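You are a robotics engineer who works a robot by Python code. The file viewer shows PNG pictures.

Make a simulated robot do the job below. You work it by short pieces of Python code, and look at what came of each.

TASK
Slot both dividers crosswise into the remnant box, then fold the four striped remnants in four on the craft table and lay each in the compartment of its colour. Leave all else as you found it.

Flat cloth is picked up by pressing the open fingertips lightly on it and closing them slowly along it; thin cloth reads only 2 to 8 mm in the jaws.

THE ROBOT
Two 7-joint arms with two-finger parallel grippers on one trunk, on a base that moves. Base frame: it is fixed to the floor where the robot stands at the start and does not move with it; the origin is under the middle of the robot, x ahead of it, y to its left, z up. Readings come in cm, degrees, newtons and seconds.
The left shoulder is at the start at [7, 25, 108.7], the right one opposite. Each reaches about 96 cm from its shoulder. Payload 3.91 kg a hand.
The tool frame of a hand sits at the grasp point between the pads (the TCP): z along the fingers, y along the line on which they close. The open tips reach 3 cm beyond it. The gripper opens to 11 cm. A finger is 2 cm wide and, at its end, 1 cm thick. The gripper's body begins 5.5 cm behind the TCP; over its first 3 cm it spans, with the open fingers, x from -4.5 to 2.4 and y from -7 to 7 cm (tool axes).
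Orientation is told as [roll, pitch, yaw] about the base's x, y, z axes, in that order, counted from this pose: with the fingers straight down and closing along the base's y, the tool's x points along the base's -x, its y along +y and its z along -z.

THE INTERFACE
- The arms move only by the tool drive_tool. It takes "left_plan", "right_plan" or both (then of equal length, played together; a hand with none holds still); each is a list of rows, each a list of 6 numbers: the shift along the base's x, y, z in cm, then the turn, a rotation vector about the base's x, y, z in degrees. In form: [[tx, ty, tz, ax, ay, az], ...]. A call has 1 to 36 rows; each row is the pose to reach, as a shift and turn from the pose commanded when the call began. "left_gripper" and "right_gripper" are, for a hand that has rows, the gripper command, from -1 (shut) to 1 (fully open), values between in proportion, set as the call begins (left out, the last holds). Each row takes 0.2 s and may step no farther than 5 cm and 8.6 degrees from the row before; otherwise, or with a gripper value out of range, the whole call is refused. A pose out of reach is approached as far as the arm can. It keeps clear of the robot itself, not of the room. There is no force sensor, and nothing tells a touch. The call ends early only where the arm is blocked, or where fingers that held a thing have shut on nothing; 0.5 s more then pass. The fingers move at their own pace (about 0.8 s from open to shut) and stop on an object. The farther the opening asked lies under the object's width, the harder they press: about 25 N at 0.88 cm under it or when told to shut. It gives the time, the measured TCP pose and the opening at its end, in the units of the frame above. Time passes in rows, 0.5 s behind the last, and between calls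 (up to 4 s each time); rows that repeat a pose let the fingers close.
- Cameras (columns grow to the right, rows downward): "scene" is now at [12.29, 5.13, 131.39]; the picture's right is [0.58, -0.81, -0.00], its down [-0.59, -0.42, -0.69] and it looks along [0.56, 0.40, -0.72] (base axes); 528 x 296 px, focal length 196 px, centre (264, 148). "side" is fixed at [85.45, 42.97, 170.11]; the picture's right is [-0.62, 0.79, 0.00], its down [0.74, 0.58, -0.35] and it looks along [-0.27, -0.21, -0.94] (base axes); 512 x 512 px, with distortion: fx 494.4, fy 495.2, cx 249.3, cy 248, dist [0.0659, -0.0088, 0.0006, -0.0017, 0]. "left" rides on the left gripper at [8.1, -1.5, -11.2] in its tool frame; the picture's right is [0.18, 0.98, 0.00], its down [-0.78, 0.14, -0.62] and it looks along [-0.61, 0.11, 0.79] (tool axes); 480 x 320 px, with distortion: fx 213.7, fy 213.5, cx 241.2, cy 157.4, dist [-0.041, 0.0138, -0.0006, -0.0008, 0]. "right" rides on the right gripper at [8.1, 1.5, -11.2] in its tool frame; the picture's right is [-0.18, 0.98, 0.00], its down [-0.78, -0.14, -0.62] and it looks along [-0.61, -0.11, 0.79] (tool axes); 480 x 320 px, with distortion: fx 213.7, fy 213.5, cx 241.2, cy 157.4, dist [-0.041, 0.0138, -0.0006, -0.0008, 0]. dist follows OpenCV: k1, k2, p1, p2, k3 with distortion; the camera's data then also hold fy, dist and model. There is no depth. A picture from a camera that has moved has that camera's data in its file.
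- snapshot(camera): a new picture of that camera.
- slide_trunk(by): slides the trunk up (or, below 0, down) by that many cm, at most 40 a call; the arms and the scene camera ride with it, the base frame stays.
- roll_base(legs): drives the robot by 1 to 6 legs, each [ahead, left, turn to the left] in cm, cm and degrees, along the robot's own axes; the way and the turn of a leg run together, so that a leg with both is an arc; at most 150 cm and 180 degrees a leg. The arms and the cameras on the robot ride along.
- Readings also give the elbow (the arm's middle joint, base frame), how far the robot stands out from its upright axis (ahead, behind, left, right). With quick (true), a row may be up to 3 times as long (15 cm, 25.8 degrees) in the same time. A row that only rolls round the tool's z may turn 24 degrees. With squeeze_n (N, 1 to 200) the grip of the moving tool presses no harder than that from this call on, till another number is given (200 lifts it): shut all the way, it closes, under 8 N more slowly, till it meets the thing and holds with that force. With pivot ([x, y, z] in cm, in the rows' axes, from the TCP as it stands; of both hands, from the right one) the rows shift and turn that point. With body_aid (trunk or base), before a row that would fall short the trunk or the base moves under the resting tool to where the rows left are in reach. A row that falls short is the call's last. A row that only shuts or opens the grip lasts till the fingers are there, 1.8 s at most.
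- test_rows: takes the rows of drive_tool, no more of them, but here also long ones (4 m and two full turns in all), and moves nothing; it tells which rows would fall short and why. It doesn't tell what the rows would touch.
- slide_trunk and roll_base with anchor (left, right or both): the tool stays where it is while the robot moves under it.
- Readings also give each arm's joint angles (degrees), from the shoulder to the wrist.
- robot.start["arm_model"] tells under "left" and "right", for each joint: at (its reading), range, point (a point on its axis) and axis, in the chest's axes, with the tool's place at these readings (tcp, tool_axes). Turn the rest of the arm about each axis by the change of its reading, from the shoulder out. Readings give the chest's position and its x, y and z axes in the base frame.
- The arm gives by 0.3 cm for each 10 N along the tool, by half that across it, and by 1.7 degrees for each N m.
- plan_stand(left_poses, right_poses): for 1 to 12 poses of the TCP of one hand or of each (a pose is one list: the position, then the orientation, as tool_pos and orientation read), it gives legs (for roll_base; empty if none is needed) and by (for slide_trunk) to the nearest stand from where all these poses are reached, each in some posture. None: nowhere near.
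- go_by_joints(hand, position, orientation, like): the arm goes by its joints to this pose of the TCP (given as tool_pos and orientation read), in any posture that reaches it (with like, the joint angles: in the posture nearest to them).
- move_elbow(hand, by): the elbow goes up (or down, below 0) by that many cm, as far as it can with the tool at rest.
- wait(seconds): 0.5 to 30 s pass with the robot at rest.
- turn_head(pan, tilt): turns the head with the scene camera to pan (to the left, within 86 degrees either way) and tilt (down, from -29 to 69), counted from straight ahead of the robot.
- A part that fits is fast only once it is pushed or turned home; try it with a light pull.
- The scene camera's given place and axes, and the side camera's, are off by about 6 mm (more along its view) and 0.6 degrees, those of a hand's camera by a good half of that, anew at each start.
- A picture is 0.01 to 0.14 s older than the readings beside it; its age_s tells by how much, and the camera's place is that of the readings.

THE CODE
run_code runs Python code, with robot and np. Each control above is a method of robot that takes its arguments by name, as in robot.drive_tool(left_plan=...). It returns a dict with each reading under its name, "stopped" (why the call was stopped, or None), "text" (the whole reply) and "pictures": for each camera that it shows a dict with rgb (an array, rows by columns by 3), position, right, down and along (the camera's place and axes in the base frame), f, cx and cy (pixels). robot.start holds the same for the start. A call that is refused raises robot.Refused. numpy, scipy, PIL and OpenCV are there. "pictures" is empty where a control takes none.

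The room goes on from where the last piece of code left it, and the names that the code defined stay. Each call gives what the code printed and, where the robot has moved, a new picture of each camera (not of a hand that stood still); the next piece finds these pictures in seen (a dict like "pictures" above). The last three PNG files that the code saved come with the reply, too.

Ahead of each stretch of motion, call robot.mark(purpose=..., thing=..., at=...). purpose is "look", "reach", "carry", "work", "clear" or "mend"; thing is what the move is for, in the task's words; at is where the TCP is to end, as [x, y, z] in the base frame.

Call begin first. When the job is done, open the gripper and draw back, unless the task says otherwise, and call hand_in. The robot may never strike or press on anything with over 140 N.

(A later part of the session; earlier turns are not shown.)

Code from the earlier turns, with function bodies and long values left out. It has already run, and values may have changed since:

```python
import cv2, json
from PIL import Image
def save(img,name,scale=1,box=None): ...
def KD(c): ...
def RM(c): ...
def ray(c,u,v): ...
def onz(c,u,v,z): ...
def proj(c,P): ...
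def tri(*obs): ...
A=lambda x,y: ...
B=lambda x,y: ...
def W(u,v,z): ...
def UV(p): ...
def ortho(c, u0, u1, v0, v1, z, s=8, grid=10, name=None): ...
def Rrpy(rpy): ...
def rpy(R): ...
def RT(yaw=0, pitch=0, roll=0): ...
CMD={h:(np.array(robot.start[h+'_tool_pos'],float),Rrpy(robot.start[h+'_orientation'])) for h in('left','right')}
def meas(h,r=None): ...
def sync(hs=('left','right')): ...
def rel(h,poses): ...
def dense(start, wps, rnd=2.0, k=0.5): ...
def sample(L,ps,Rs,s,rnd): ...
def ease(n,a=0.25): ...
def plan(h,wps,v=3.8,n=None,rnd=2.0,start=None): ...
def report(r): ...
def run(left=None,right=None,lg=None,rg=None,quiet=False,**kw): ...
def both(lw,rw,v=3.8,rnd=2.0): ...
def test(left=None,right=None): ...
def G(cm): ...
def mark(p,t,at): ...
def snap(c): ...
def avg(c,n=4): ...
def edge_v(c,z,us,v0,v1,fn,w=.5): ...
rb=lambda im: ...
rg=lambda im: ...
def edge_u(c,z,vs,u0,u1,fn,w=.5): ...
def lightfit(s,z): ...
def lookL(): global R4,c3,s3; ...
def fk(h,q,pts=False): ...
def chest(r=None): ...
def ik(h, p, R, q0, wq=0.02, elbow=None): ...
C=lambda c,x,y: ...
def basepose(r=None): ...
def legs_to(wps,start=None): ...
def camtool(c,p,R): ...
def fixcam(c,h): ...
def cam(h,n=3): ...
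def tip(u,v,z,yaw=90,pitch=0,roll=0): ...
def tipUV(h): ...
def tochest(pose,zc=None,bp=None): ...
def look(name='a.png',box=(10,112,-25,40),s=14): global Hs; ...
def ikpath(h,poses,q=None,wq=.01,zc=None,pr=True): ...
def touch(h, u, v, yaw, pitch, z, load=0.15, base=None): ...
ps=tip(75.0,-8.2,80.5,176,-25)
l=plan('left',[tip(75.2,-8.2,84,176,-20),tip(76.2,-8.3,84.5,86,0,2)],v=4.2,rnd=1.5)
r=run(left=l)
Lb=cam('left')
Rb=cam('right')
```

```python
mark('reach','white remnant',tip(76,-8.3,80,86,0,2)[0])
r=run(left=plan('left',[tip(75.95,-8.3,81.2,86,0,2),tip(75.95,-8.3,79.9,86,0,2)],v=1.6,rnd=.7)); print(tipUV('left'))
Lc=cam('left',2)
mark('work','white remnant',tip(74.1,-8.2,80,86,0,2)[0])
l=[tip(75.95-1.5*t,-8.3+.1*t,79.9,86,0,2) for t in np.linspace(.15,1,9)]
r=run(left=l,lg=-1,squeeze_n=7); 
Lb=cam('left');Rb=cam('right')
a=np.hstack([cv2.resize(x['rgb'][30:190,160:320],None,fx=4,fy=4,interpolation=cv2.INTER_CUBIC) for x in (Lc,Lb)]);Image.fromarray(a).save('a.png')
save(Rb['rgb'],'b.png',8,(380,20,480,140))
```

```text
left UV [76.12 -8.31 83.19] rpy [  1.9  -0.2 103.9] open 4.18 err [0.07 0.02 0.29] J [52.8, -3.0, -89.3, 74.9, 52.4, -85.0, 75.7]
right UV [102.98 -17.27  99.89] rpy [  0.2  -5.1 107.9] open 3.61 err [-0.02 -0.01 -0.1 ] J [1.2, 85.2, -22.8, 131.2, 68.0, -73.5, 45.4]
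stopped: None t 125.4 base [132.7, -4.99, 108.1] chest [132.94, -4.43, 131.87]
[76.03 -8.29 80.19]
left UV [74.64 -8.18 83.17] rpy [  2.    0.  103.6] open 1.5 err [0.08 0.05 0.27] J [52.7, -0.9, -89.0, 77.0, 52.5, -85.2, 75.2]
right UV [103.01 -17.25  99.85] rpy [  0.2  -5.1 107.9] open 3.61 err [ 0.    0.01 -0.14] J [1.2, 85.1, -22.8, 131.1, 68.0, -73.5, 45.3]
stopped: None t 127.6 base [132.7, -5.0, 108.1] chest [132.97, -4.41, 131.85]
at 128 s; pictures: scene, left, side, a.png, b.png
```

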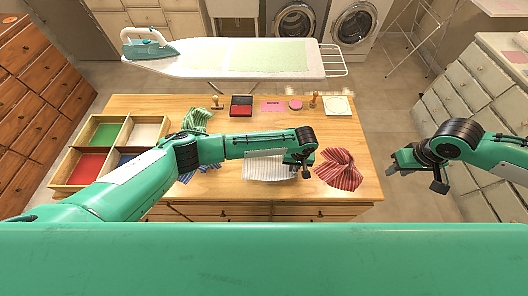

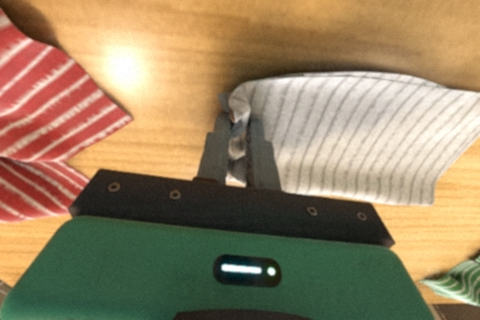

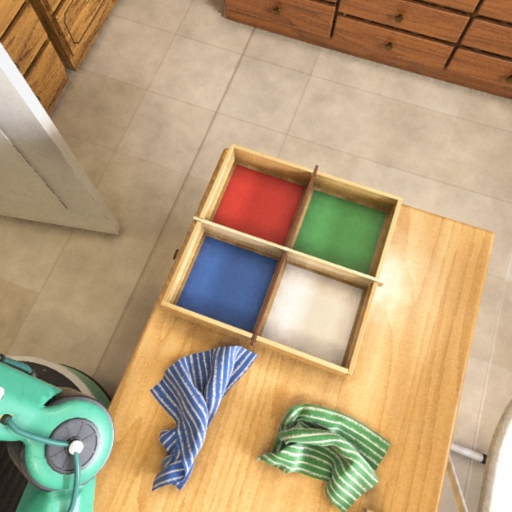

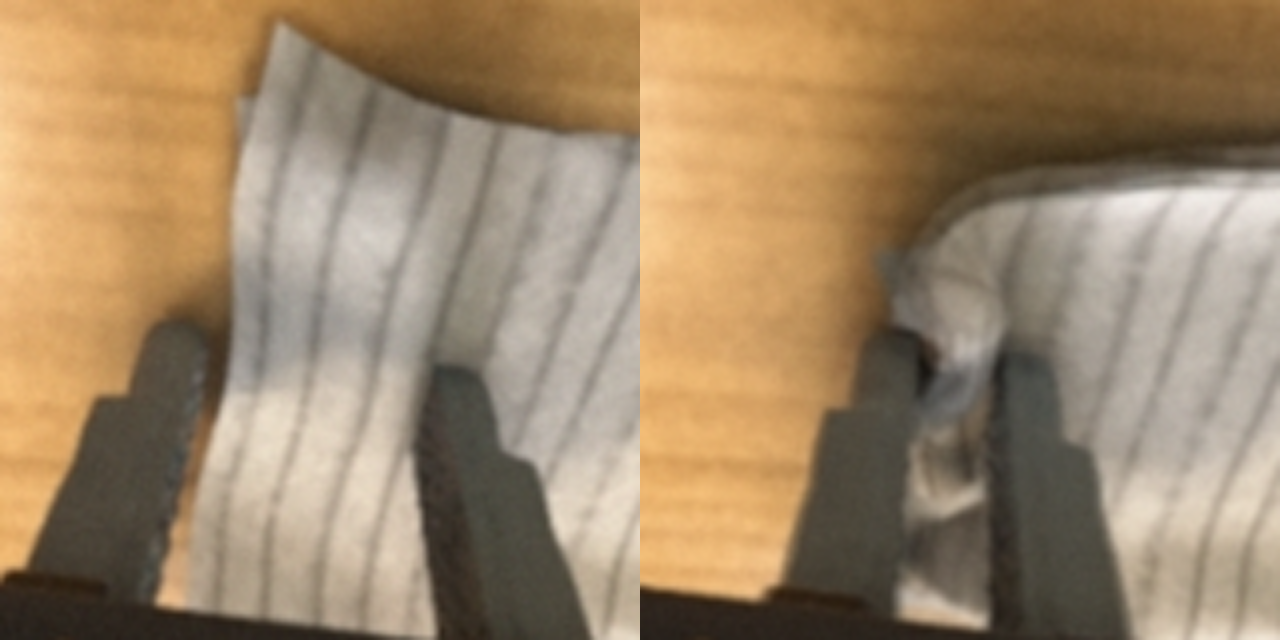

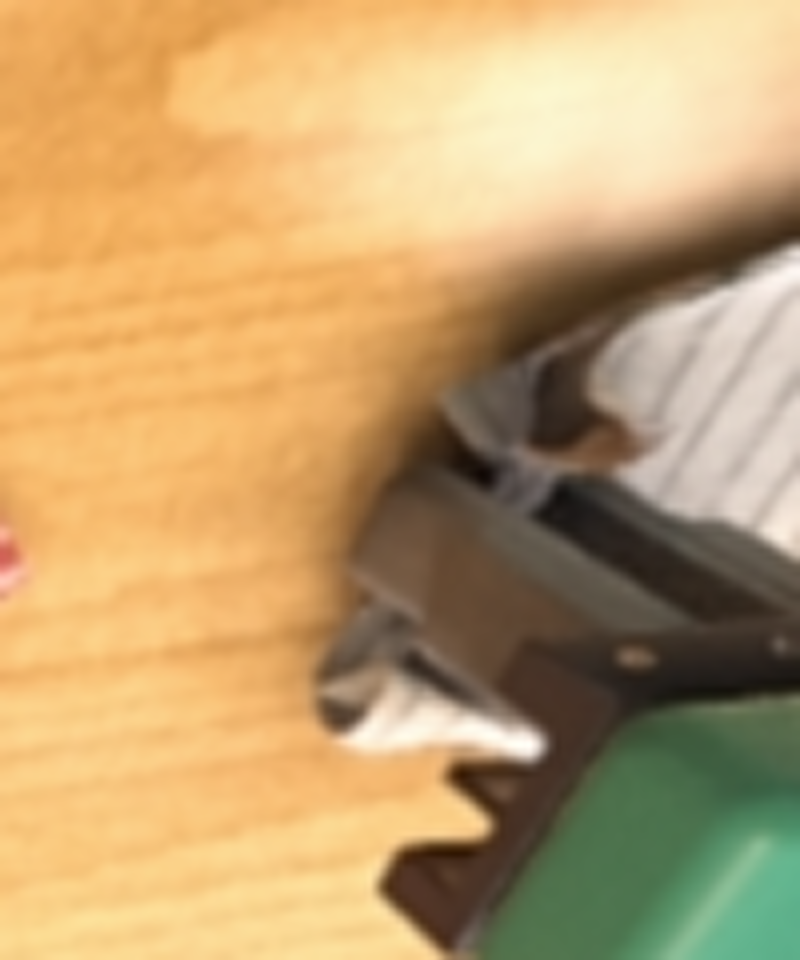

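```python
r=run(left=[tip(74.2,-8.2,80.0,86,0,2)],lg=-1,squeeze_n=25)
l=plan('left',[tip(73,-8.1,81.8,86,0,-2),tip(66,-7.6,88.8,86,0,-22)],v=2.5)
r=run(left=l)
Lb=cam('left');Rb=cam('right')
save(Lb['rgb'],'a.png',4,(120,10,440,210))
save(Rb['rgb'],'b.png',8,(380,0,480,140))
```

```text
left UV [74.49 -8.18 83.21] rpy [  2.   -0.1 103.7] open 0.31 err [0.17 0.08 0.21] J [52.7, -0.7, -88.9, 77.3, 52.5, -85.3, 75.4]
right UV [103.03 -17.25  99.84] rpy [  0.2  -5.1 107.9] open 3.61 err [ 0.02  0.02 -0.15] J [1.2, 85.1, -22.8, 131.1, 68.0, -73.5, 45.3]
stopped: None t 128.5 base [132.7, -4.99, 108.1] chest [132.98, -4.4, 131.85]
left UV [64.88 -7.49 91.6 ] rpy [-22.    0.1 103.8] open 0.29 err [-0.01  0.03  0.02] J [50.5, 23.4, -76.7, 102.3, 62.1, -72.7, 68.2]
right UV [103.   -17.22  99.84] rpy [  0.2  -5.1 107.9] open 3.61 err [-0.02  0.04 -0.15] J [1.1, 85.3, -22.8, 131.1, 68.1, -73.2, 45.3]
stopped: None t 131.0 base [132.7, -4.99, 108.1] chest [132.87, -4.41, 131.85]
at 131 s; pictures: scene, left, side, a.png, b.png
```

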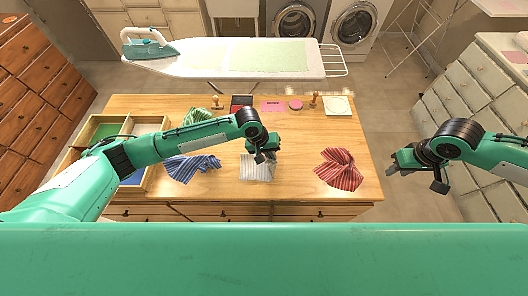

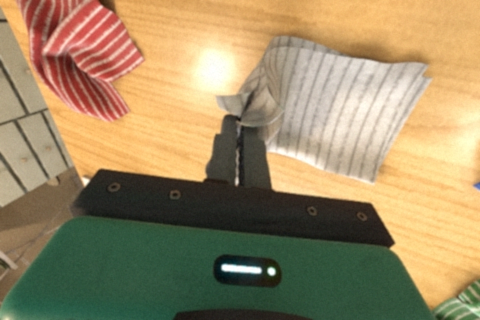

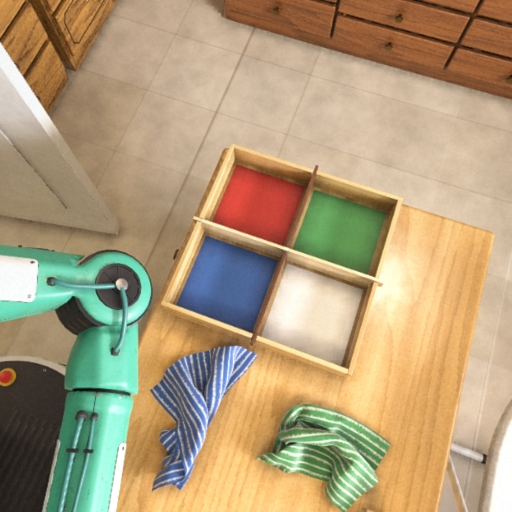

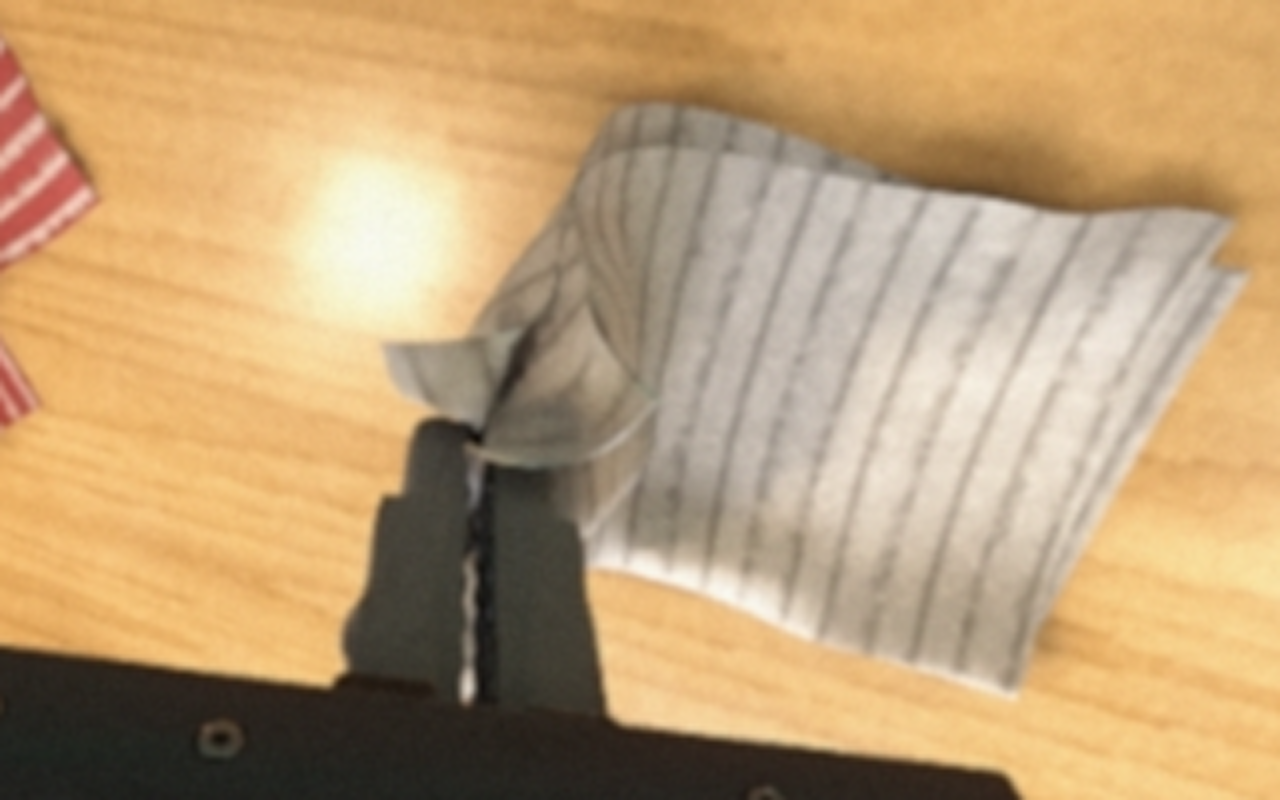

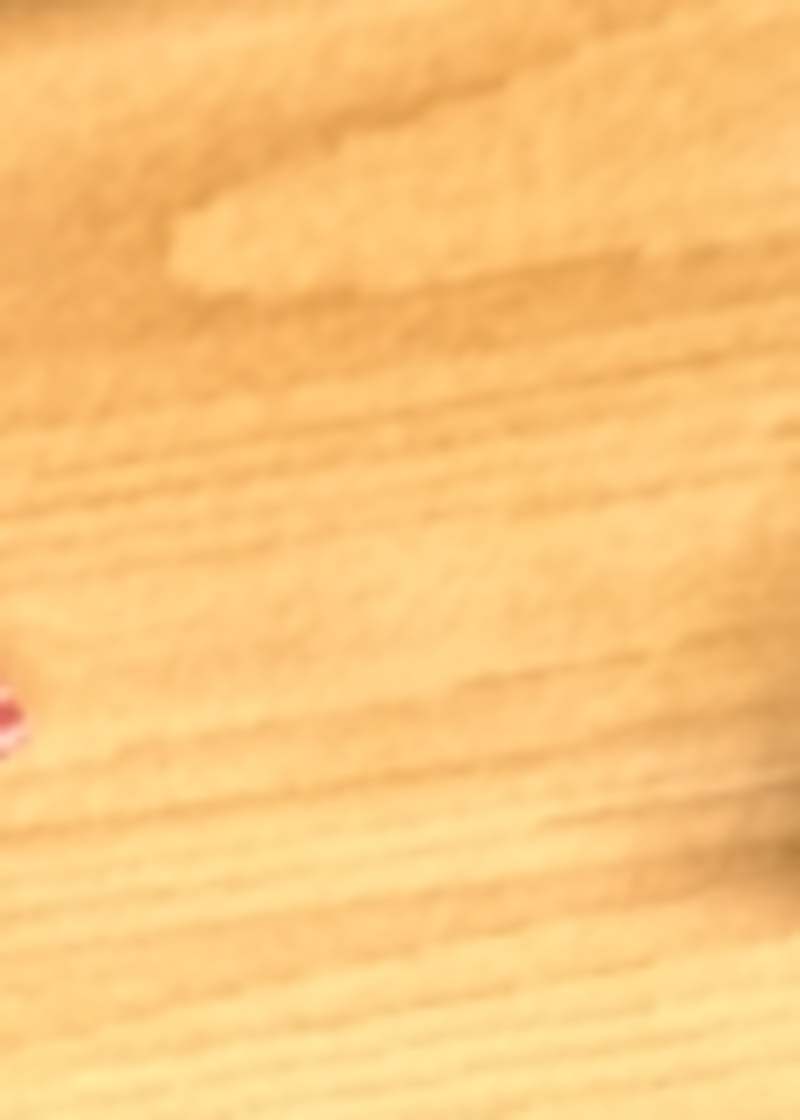

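```python
ortho(Lb,48,76,-18,4,80.2,42,1,'a.png')
Hs=cam('scene');ortho(Hs,48,76,-18,4,80.2,42,1,'b.png')
```

```text
at 131 s; pictures: a.png, b.png
```

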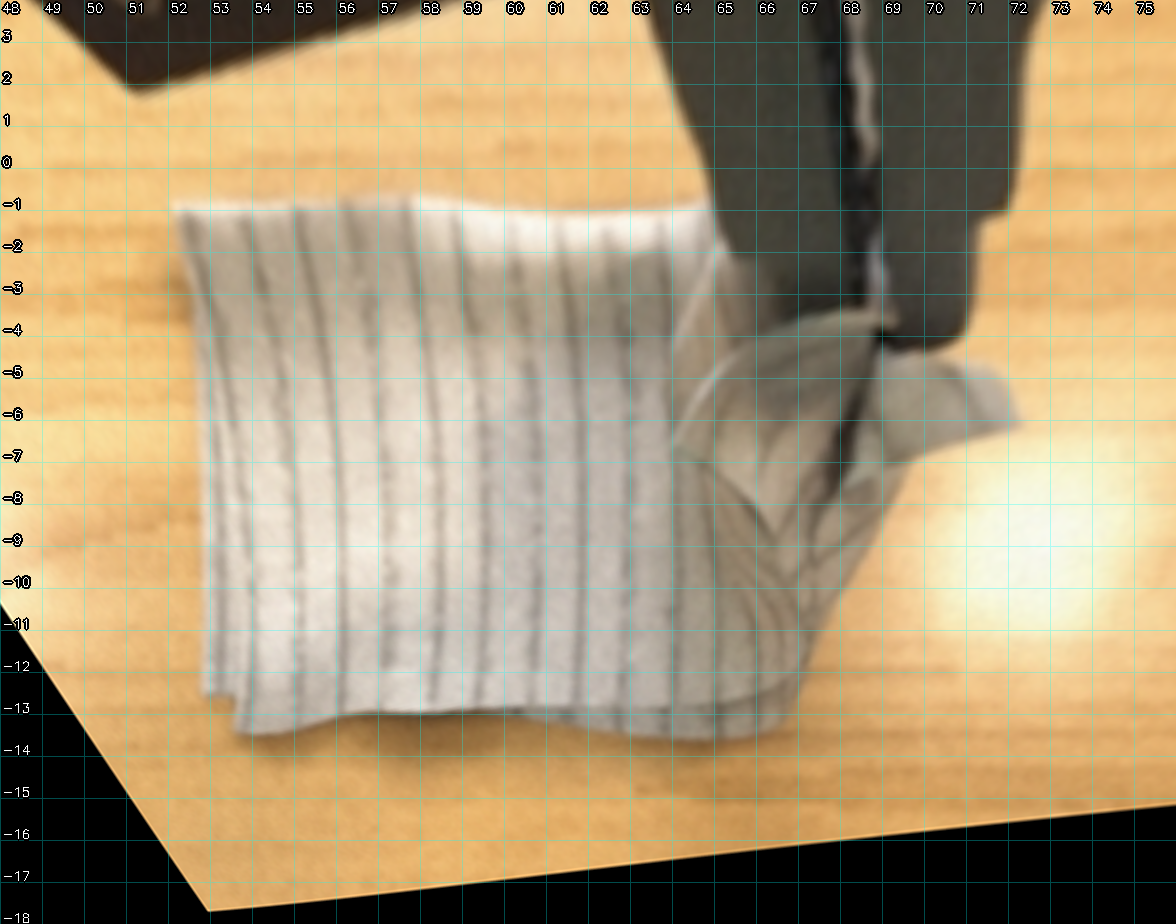

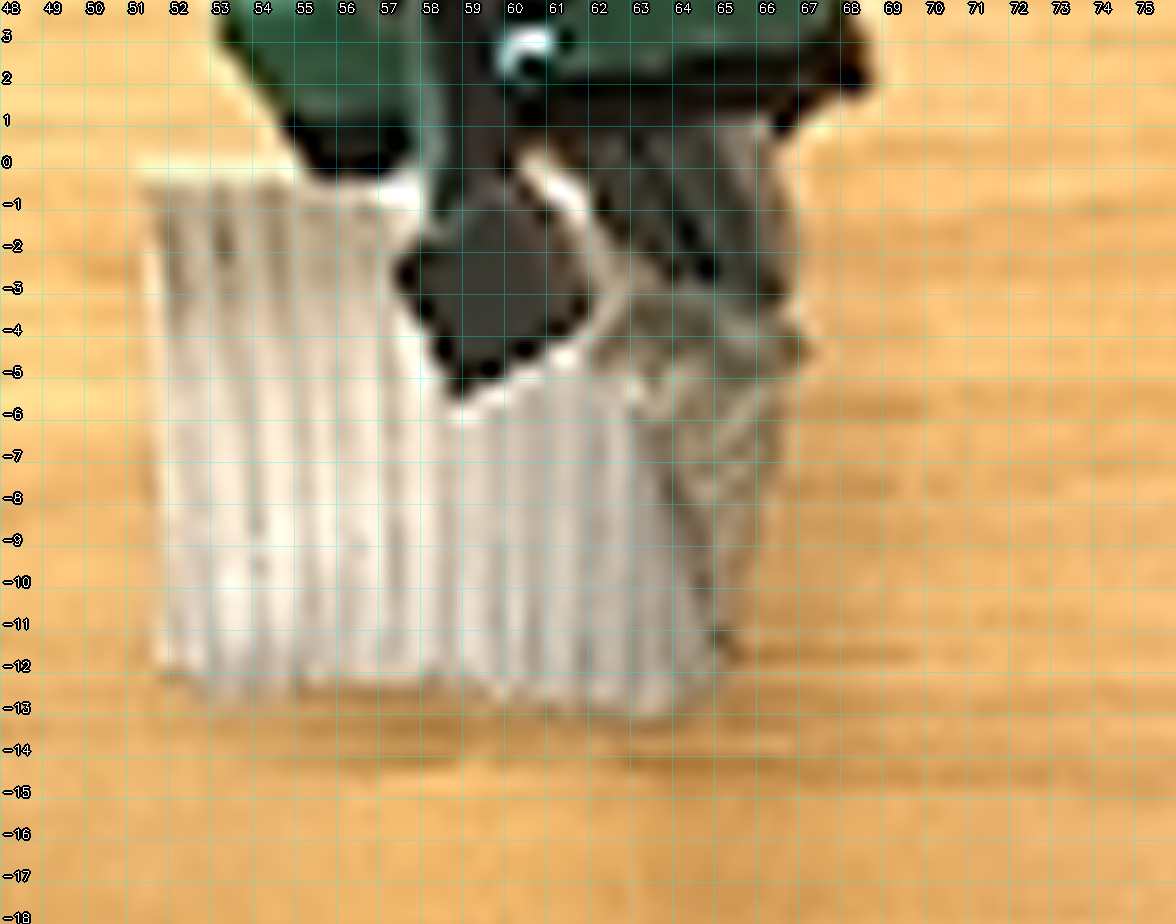

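```python
l=plan('left',[tip(62,-7.4,88,87,0,-35),tip(56.4,-7.3,83,88,0,-50)],v=2.2)
r=run(left=l)
Lb=cam('left');Hs=cam('scene')
save(Lb['rgb'],'a.png',4,(80,10,400,210)); ortho(Hs,48,76,-18,4,80.5,42,1,'b.png')
```

```text
left UV [54.06 -7.21 84.91] rpy [-50.    0.1 106. ] open 0.29 err [-0.04 -0.   -0.02] J [33.2, 40.3, -65.9, 96.6, 91.4, -46.1, 27.1]
right UV [102.99 -17.22  99.84] rpy [  0.2  -5.1 107.9] open 3.61 err [-0.03  0.04 -0.15] J [1.1, 85.3, -22.8, 130.9, 68.1, -73.2, 45.2]
stopped: None t 133.3 base [132.7, -4.99, 108.1] chest [132.82, -4.46, 131.85]
at 133 s; pictures: scene, left, side, a.png, b.png
```

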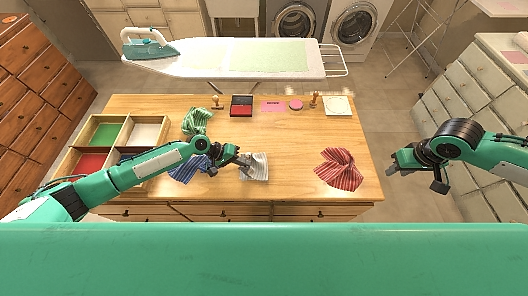

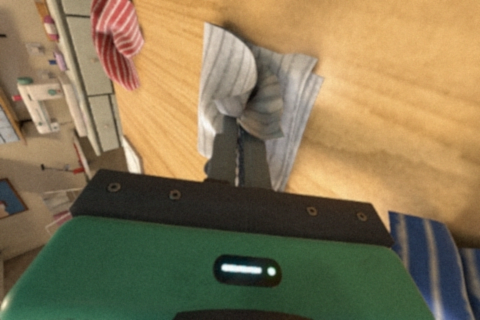

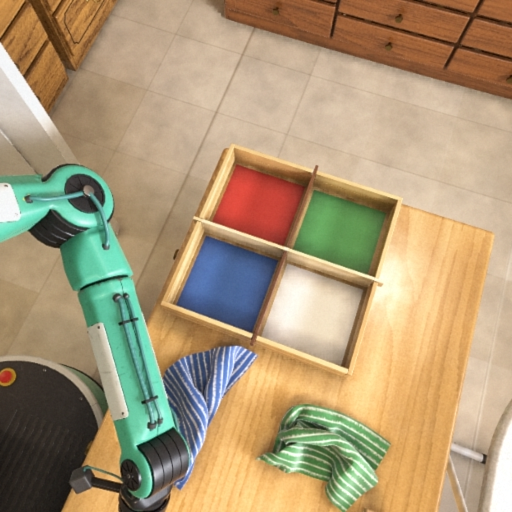

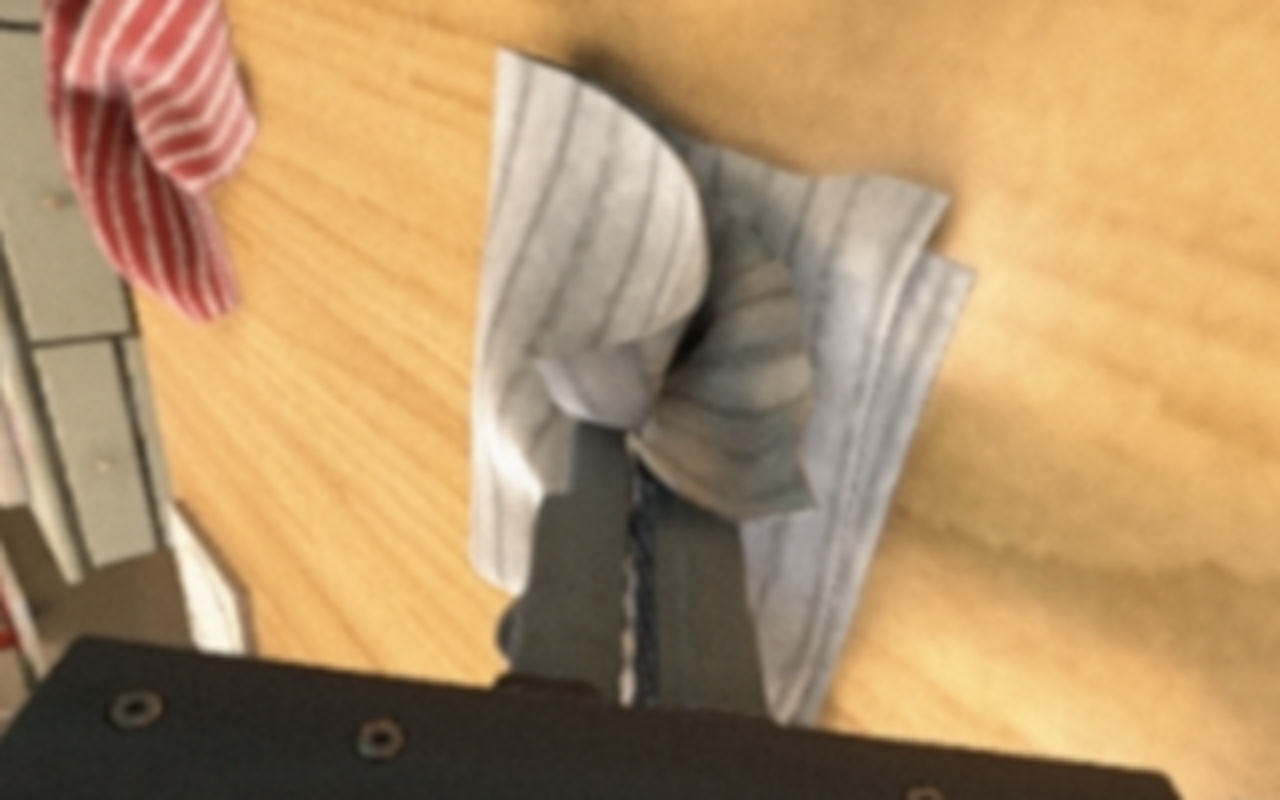

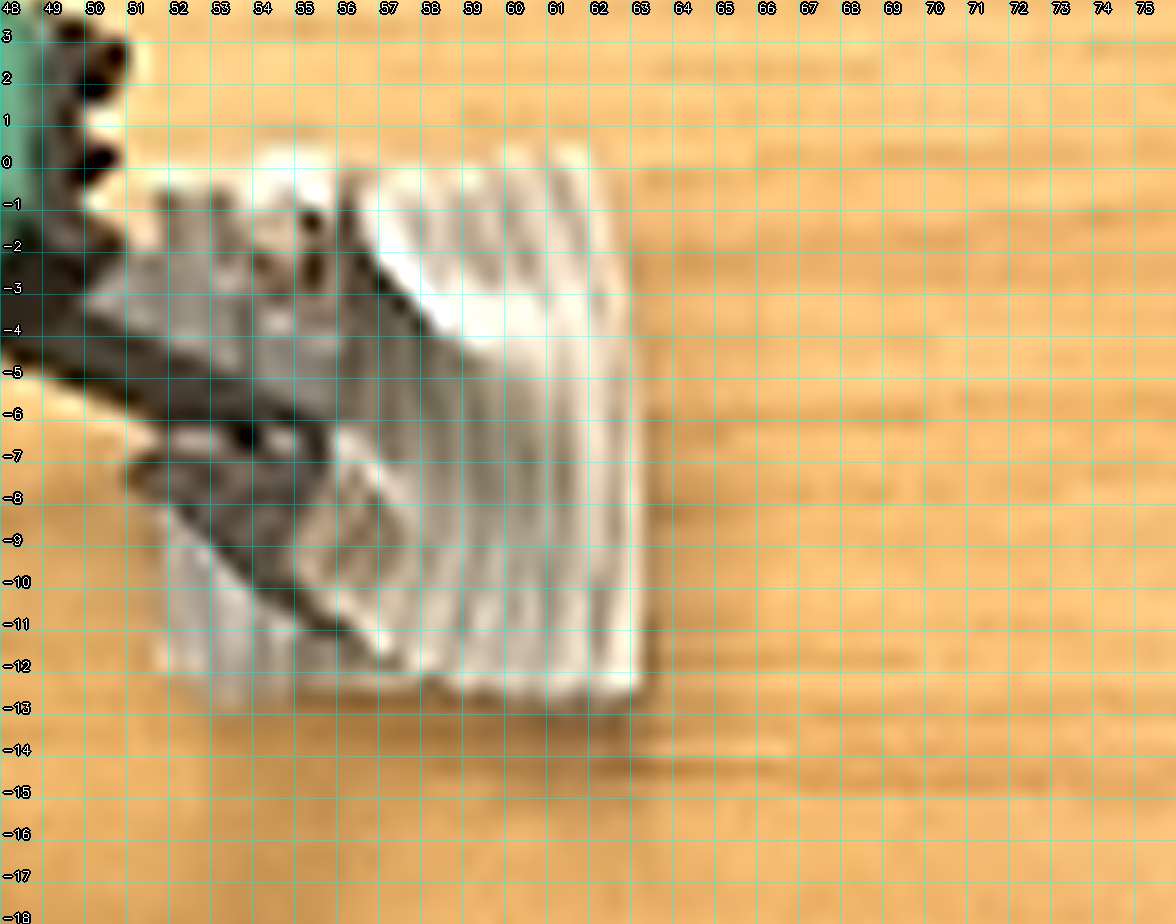

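```python
mark('clear','white remnant',tip(60,-7,90,88,0,0)[0])
l=[tip(56.2,-7.3,83.3,88,0,-50)]
l+=plan('left',[tip(52,-7.3,86.5,88,0,-45),tip(60,-7,90,88,0,0)],v=3,start=l[0])
r=run(left=l,lg=G(3.0))
Lb=cam('left');Hs=cam('scene')
ortho(Lb,46,72,-18,4,80.6,42,1,'a.png'); save(Lb['rgb'],'b.png',4,(80,10,400,210))
```

```text
left UV [59.97 -7.01 93.01] rpy [  0.1  -0.1 105.9] open 2.97 err [-0.03 -0.02  0.01] J [57.4, 21.4, -81.7, 102.9, 59.3, -92.2, 76.3]
right UV [103.02 -17.24  99.84] rpy [  0.2  -5.1 107.9] open 3.61 err [ 0.01  0.03 -0.15] J [1.1, 85.3, -22.8, 131.1, 68.0, -73.3, 45.3]
stopped: None t 136.1 base [132.7, -5.0, 108.1] chest [132.9, -4.38, 131.9]
at 136 s; pictures: scene, left, side, a.png, b.png
```

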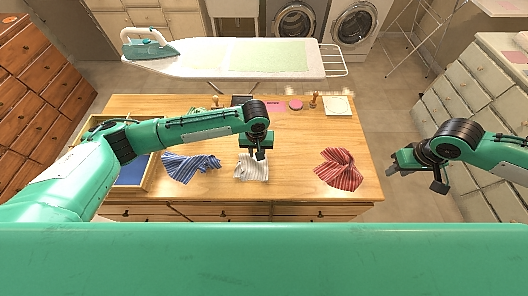

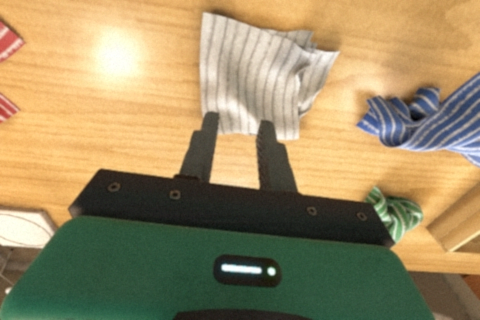

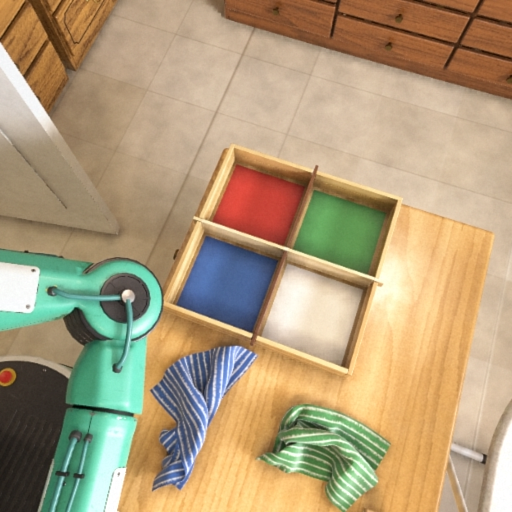

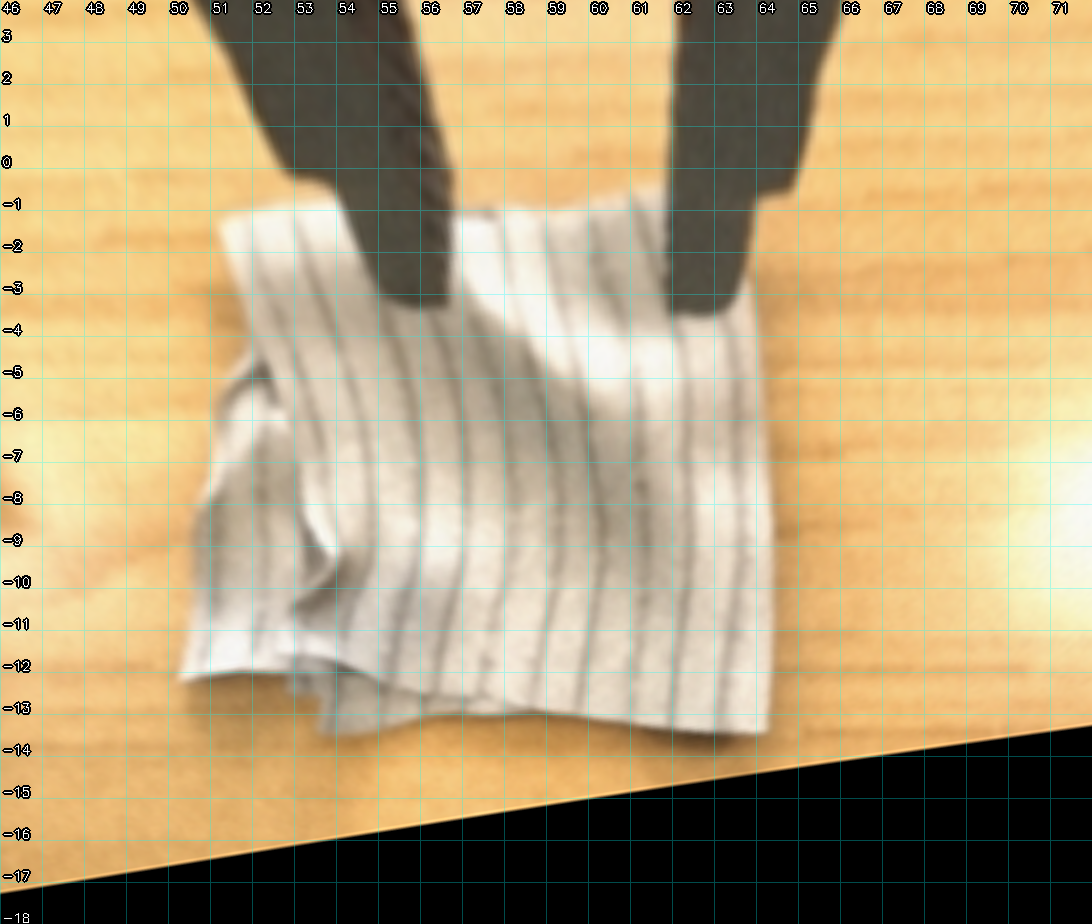

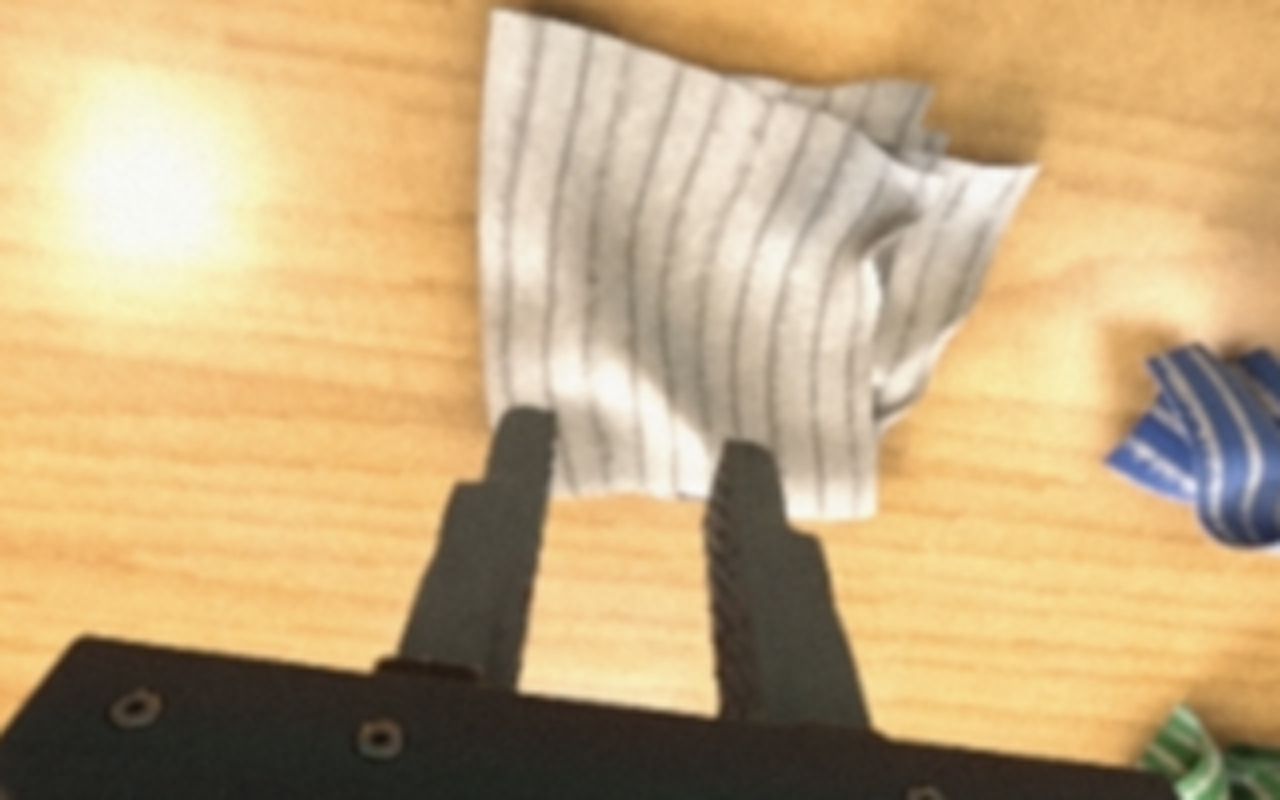

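```python
mark('reach','white remnant',tip(63.3,-7.5,80.2,90,0,3.5)[0])
r=run(left=plan('left',[tip(63.3,-7.5,84,90,0,3.5),tip(63.3,-7.5,80.15,90,0,3.5)],v=2,rnd=1),lg=G(4.0)); print(tipUV('left'))
Lc=cam('left',2)
mark('work','white remnant',tip(61.7,-7.5,80.2,90,0,3.5)[0])
l=[tip(63.3-1.3*t,-7.5,80.2,90,0,3.5) for t in np.linspace(.15,1,7)]
r=run(left=l,lg=-1,squeeze_n=7,quiet=True); print(r['left_opening'])
r=run(left=[tip(61.7,-7.5,80.3,90,0,3.5)],lg=-1,squeeze_n=25)
Lb=cam('left')
a=np.hstack([cv2.resize(x['rgb'][10:190,180:380],None,fx=3.5,fy=3.5,interpolation=cv2.INTER_CUBIC) for x in (Lc,Lb)]);Image.fromarray(a).save('a.png')
```

```text
left UV [63.45 -7.54 83.21] rpy [  3.4  -0.  107.7] open 3.96 err [-0.02 -0.05  0.07] J [52.0, 13.8, -87.5, 89.7, 52.2, -86.6, 77.0]
right UV [102.99 -17.26  99.87] rpy [  0.2  -5.1 107.9] open 3.61 err [-0.01 -0.   -0.12] J [1.1, 85.2, -22.8, 131.1, 68.0, -73.3, 45.3]
stopped: None t 137.9 base [132.7, -4.99, 108.1] chest [132.89, -4.42, 131.91]
[63.28 -7.54 80.22]
1.36
left UV [61.97 -7.5  83.47] rpy [  3.6  -0.1 107.7] open 0.88 err [0.09 0.02 0.18] J [52.1, 15.8, -87.2, 91.4, 52.2, -86.8, 76.6]
right UV [103.   -17.27  99.86] rpy [  0.2  -5.1 107.9] open 3.61 err [ 0.   -0.01 -0.13] J [1.1, 85.2, -22.8, 131.0, 68.0, -73.3, 45.3]
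stopped: None t 140.6 base [132.7, -4.99, 108.1] chest [132.91, -4.46, 131.9]
at 141 s; pictures: scene, left, side, a.png
```

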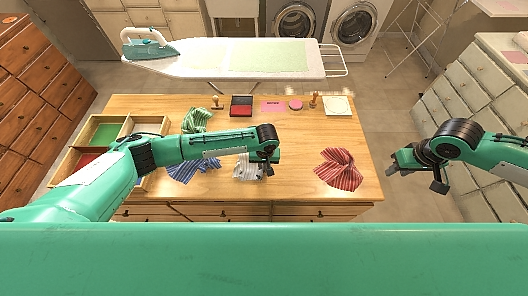

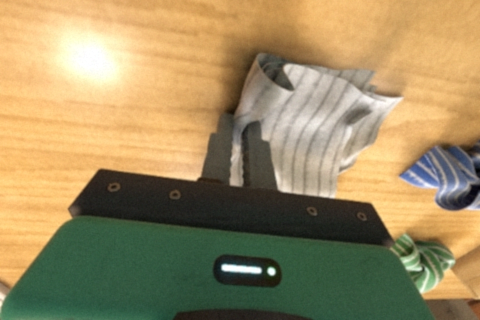

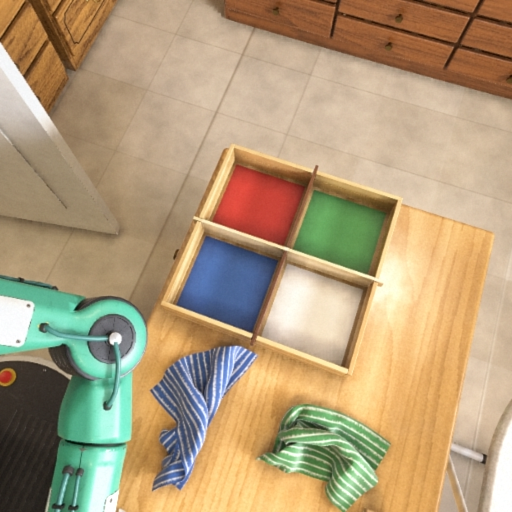

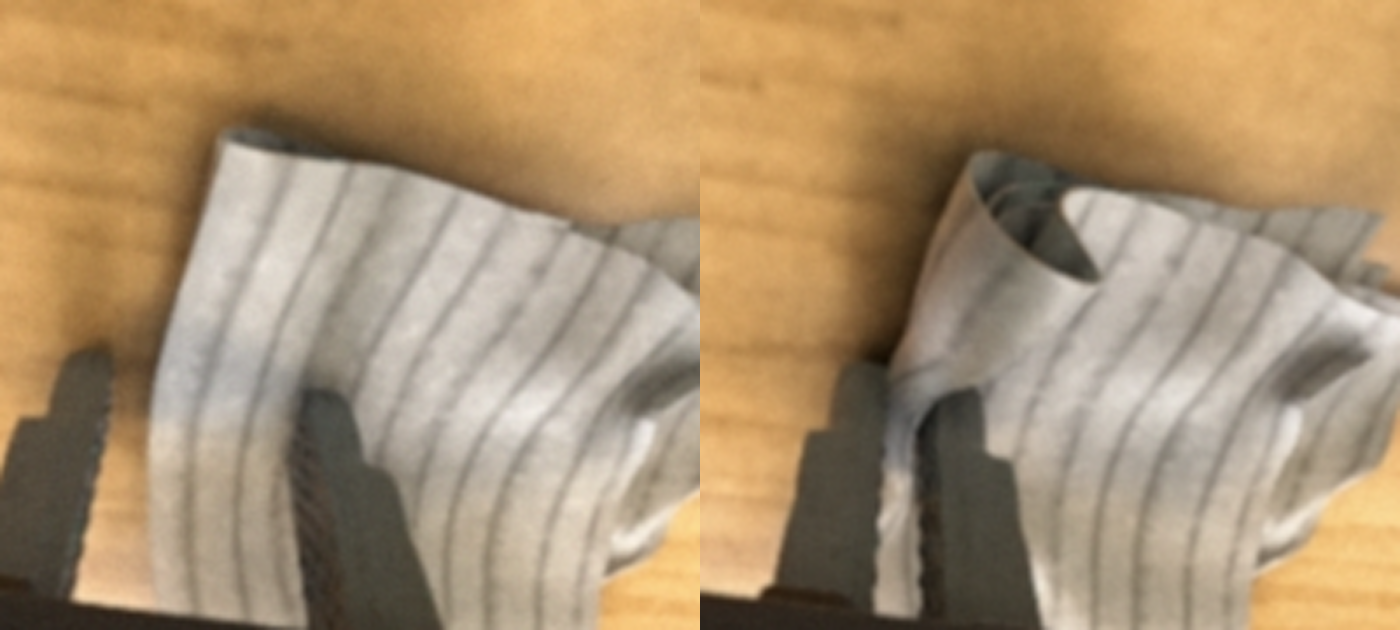

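```python
mark('carry','white remnant',tip(4.5,8.4,82.3)[0])
l=plan('left',[tip(60.5,-7.5,83,90,0,2),tip(56,-7,92,90,0,0),tip(50,-4,97,90,0,0),tip(24,8.2,97,90,0,0)],v=3.5,rnd=3)
t=test(left=l+plan('left',[tip(10,8.4,91),tip(4.5,8.4,82.3)],start=l[-1]))
r=run(left=l)
Lb=cam('left');Hs=cam('scene');Sb=cam('side')
save(Lb['rgb'],'a.png',4,(80,10,400,210)); save(Hs['rgb'],'b.png',10,(130,80,240,190)); save(Sb['rgb'],'c.png',4,(200,280,460,512))
```

```text
every row is in reach
left UV [ 24.03   8.17 100.  ] rpy [  0.1  -0.2 107.7] open 0.26 err [ 0.04 -0.02  0.  ] J [64.5, 51.7, -70.7, 85.6, 74.4, -87.4, 31.1]
right UV [102.93 -17.23  99.89] rpy [  0.1  -5.1 107.9] open 3.61 err [-0.08  0.01 -0.1 ] J [1.0, 85.3, -22.9, 131.0, 68.0, -73.0, 45.3]
stopped: None t 145.2 base [132.7, -4.99, 108.1] chest [132.72, -4.46, 131.93]
at 146 s; pictures: scene, left, side, a.png, b.png, c.png
```

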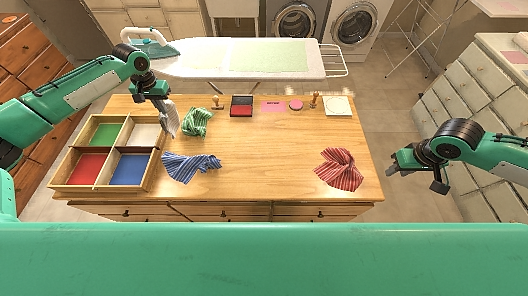

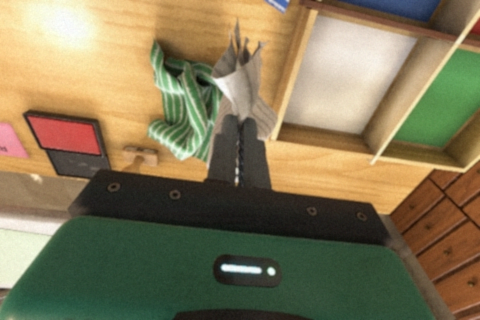

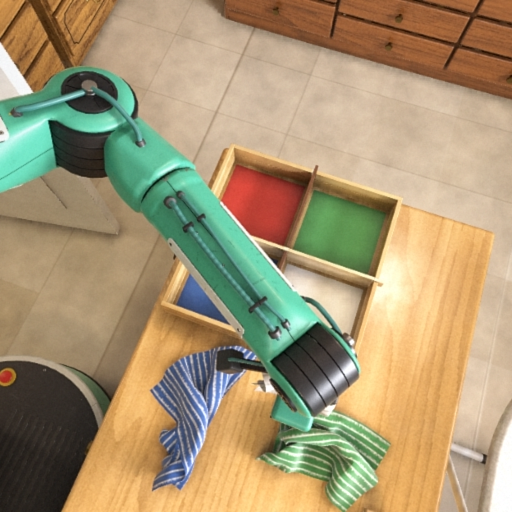

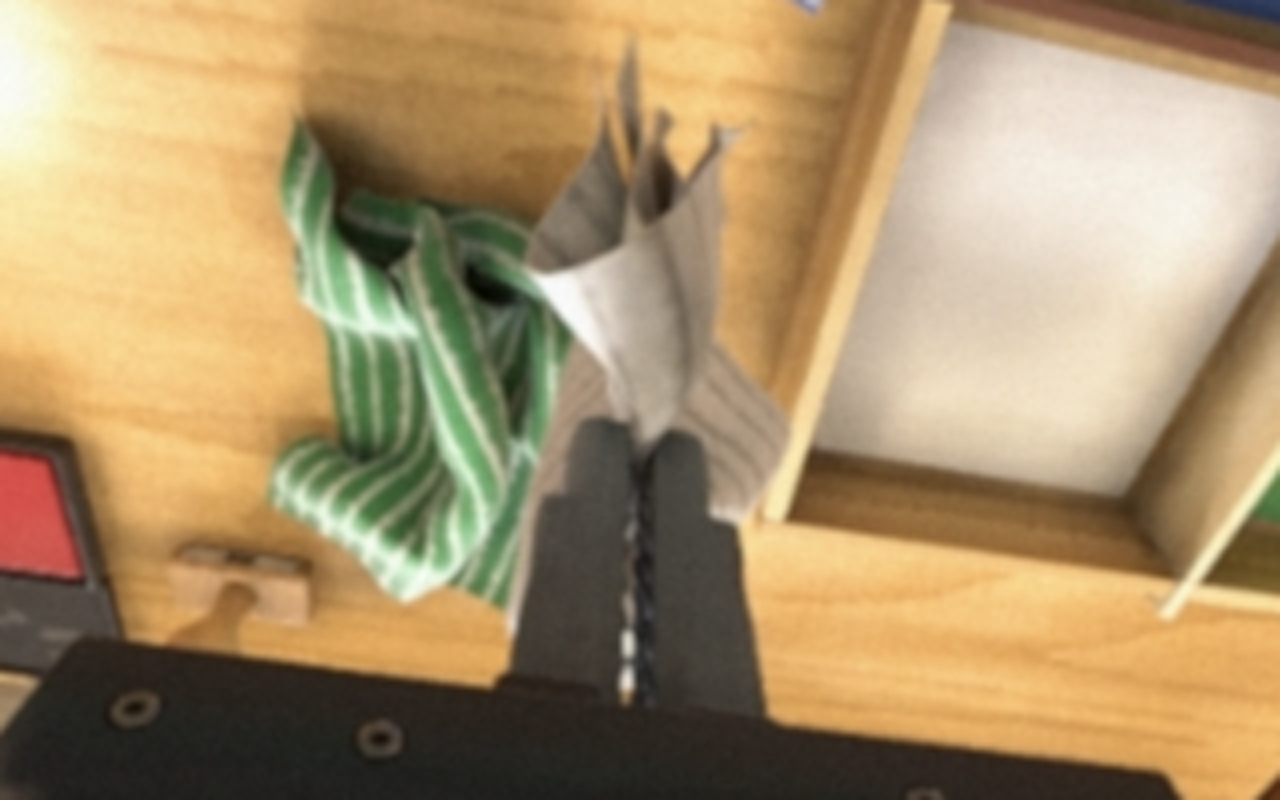

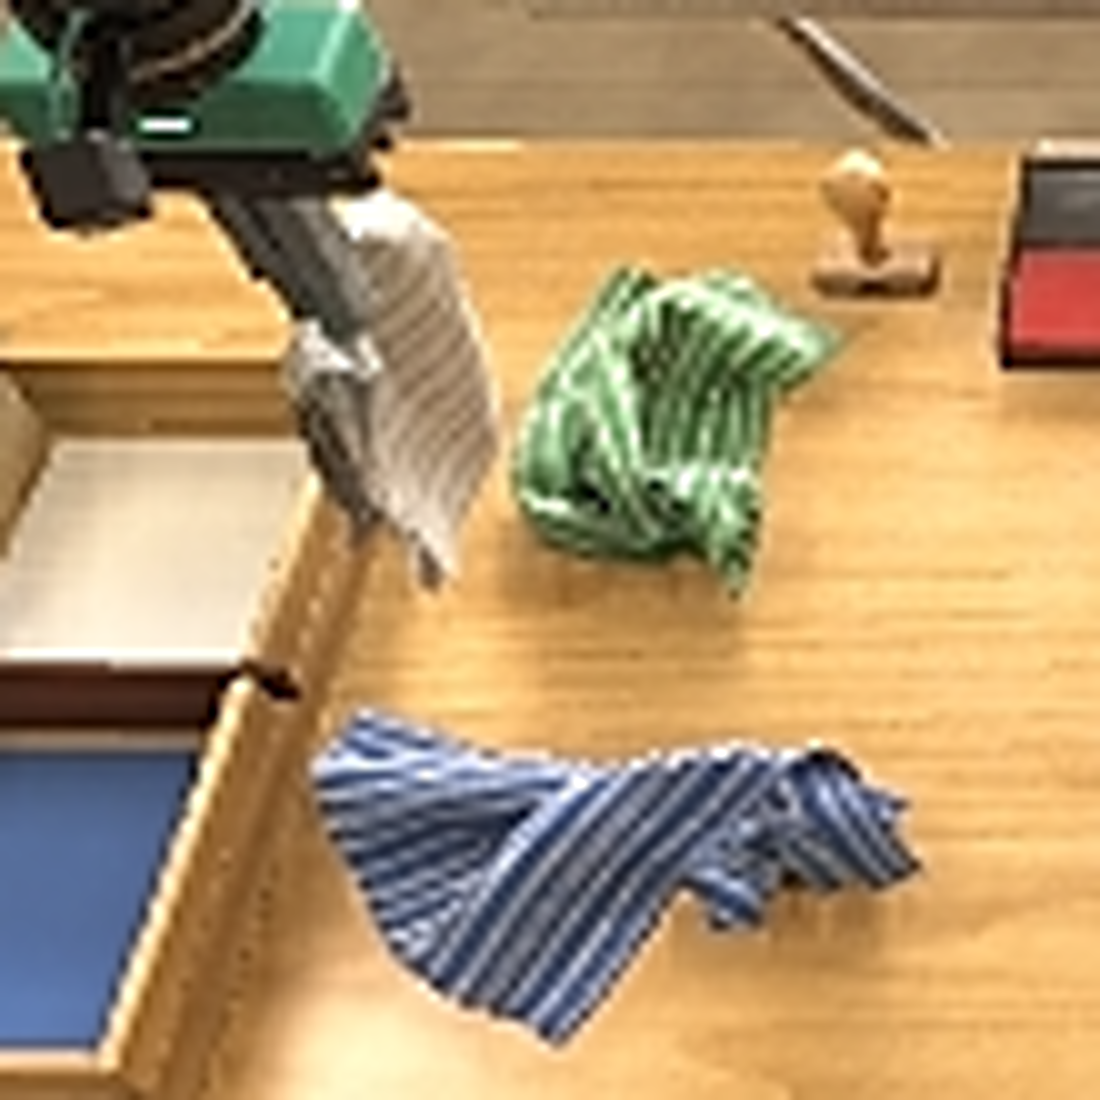

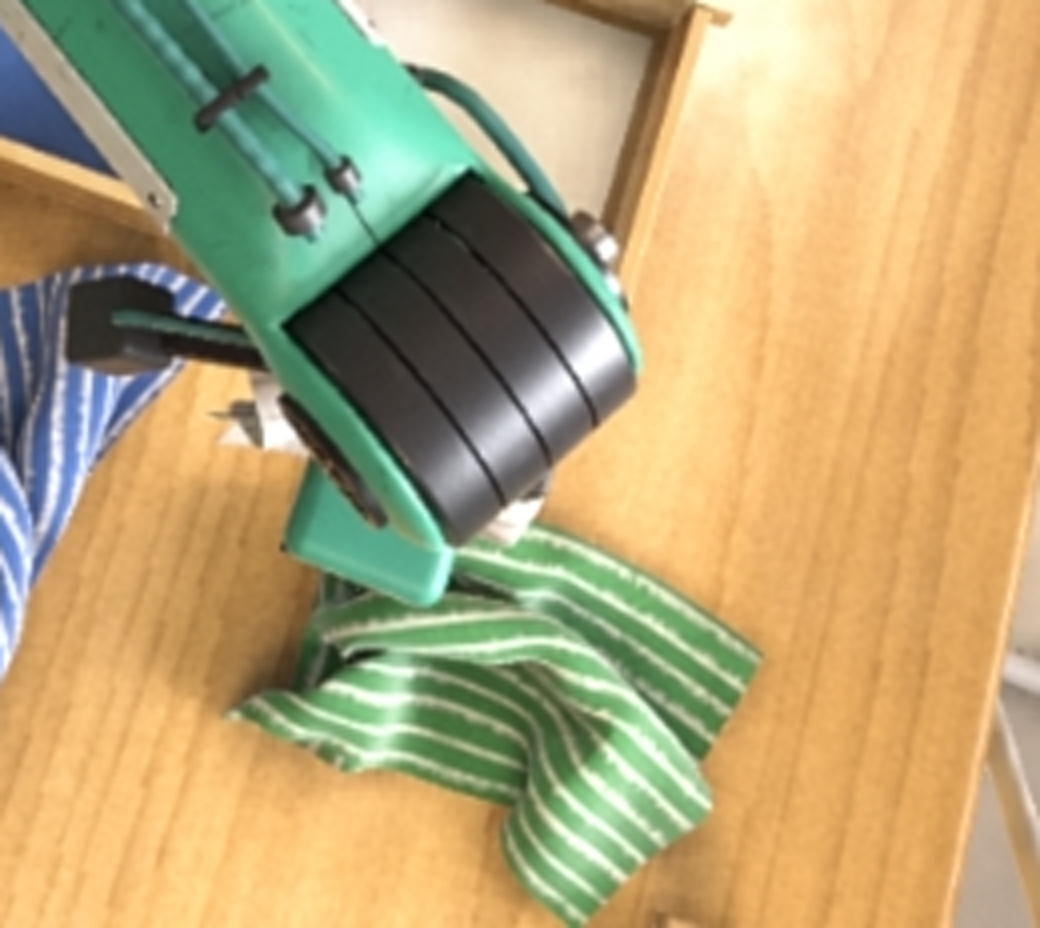

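```python
def cp(c,x,y,s,ox,oy): return (c,ox+(x+.5)/s-.5,oy+(y+.5)/s-.5)
for a,b in(((630,35),(210,413)),((601,90),(220,440))):
    p,e=tri(cp(Lb,*a,4,80,10),cp(Sb,*b,4,200,280)); print(UV(p),e)
p,e=tri(cp(Lb,630,35,4,80,10),cp(Hs,428,588,10,130,80)); print(UV(p),e)
p,e=tri(cp(Lb,510,635,4,80,10),cp(Hs,497,440,10,130,80)); print(UV(p),e)
ortho(Lb,-5,40,-5,30,85.45,28,2,'a.png')
```

```text
[24.86  2.07 88.49] [0.51, 0.51]
[25.53  2.99 89.25] [0.23, 0.23]
[25.21  1.69 88.75] [0.07, 0.07]
[26.5  11.08 92.72] [3.98, 3.98]
at 146 s; pictures: a.png
```

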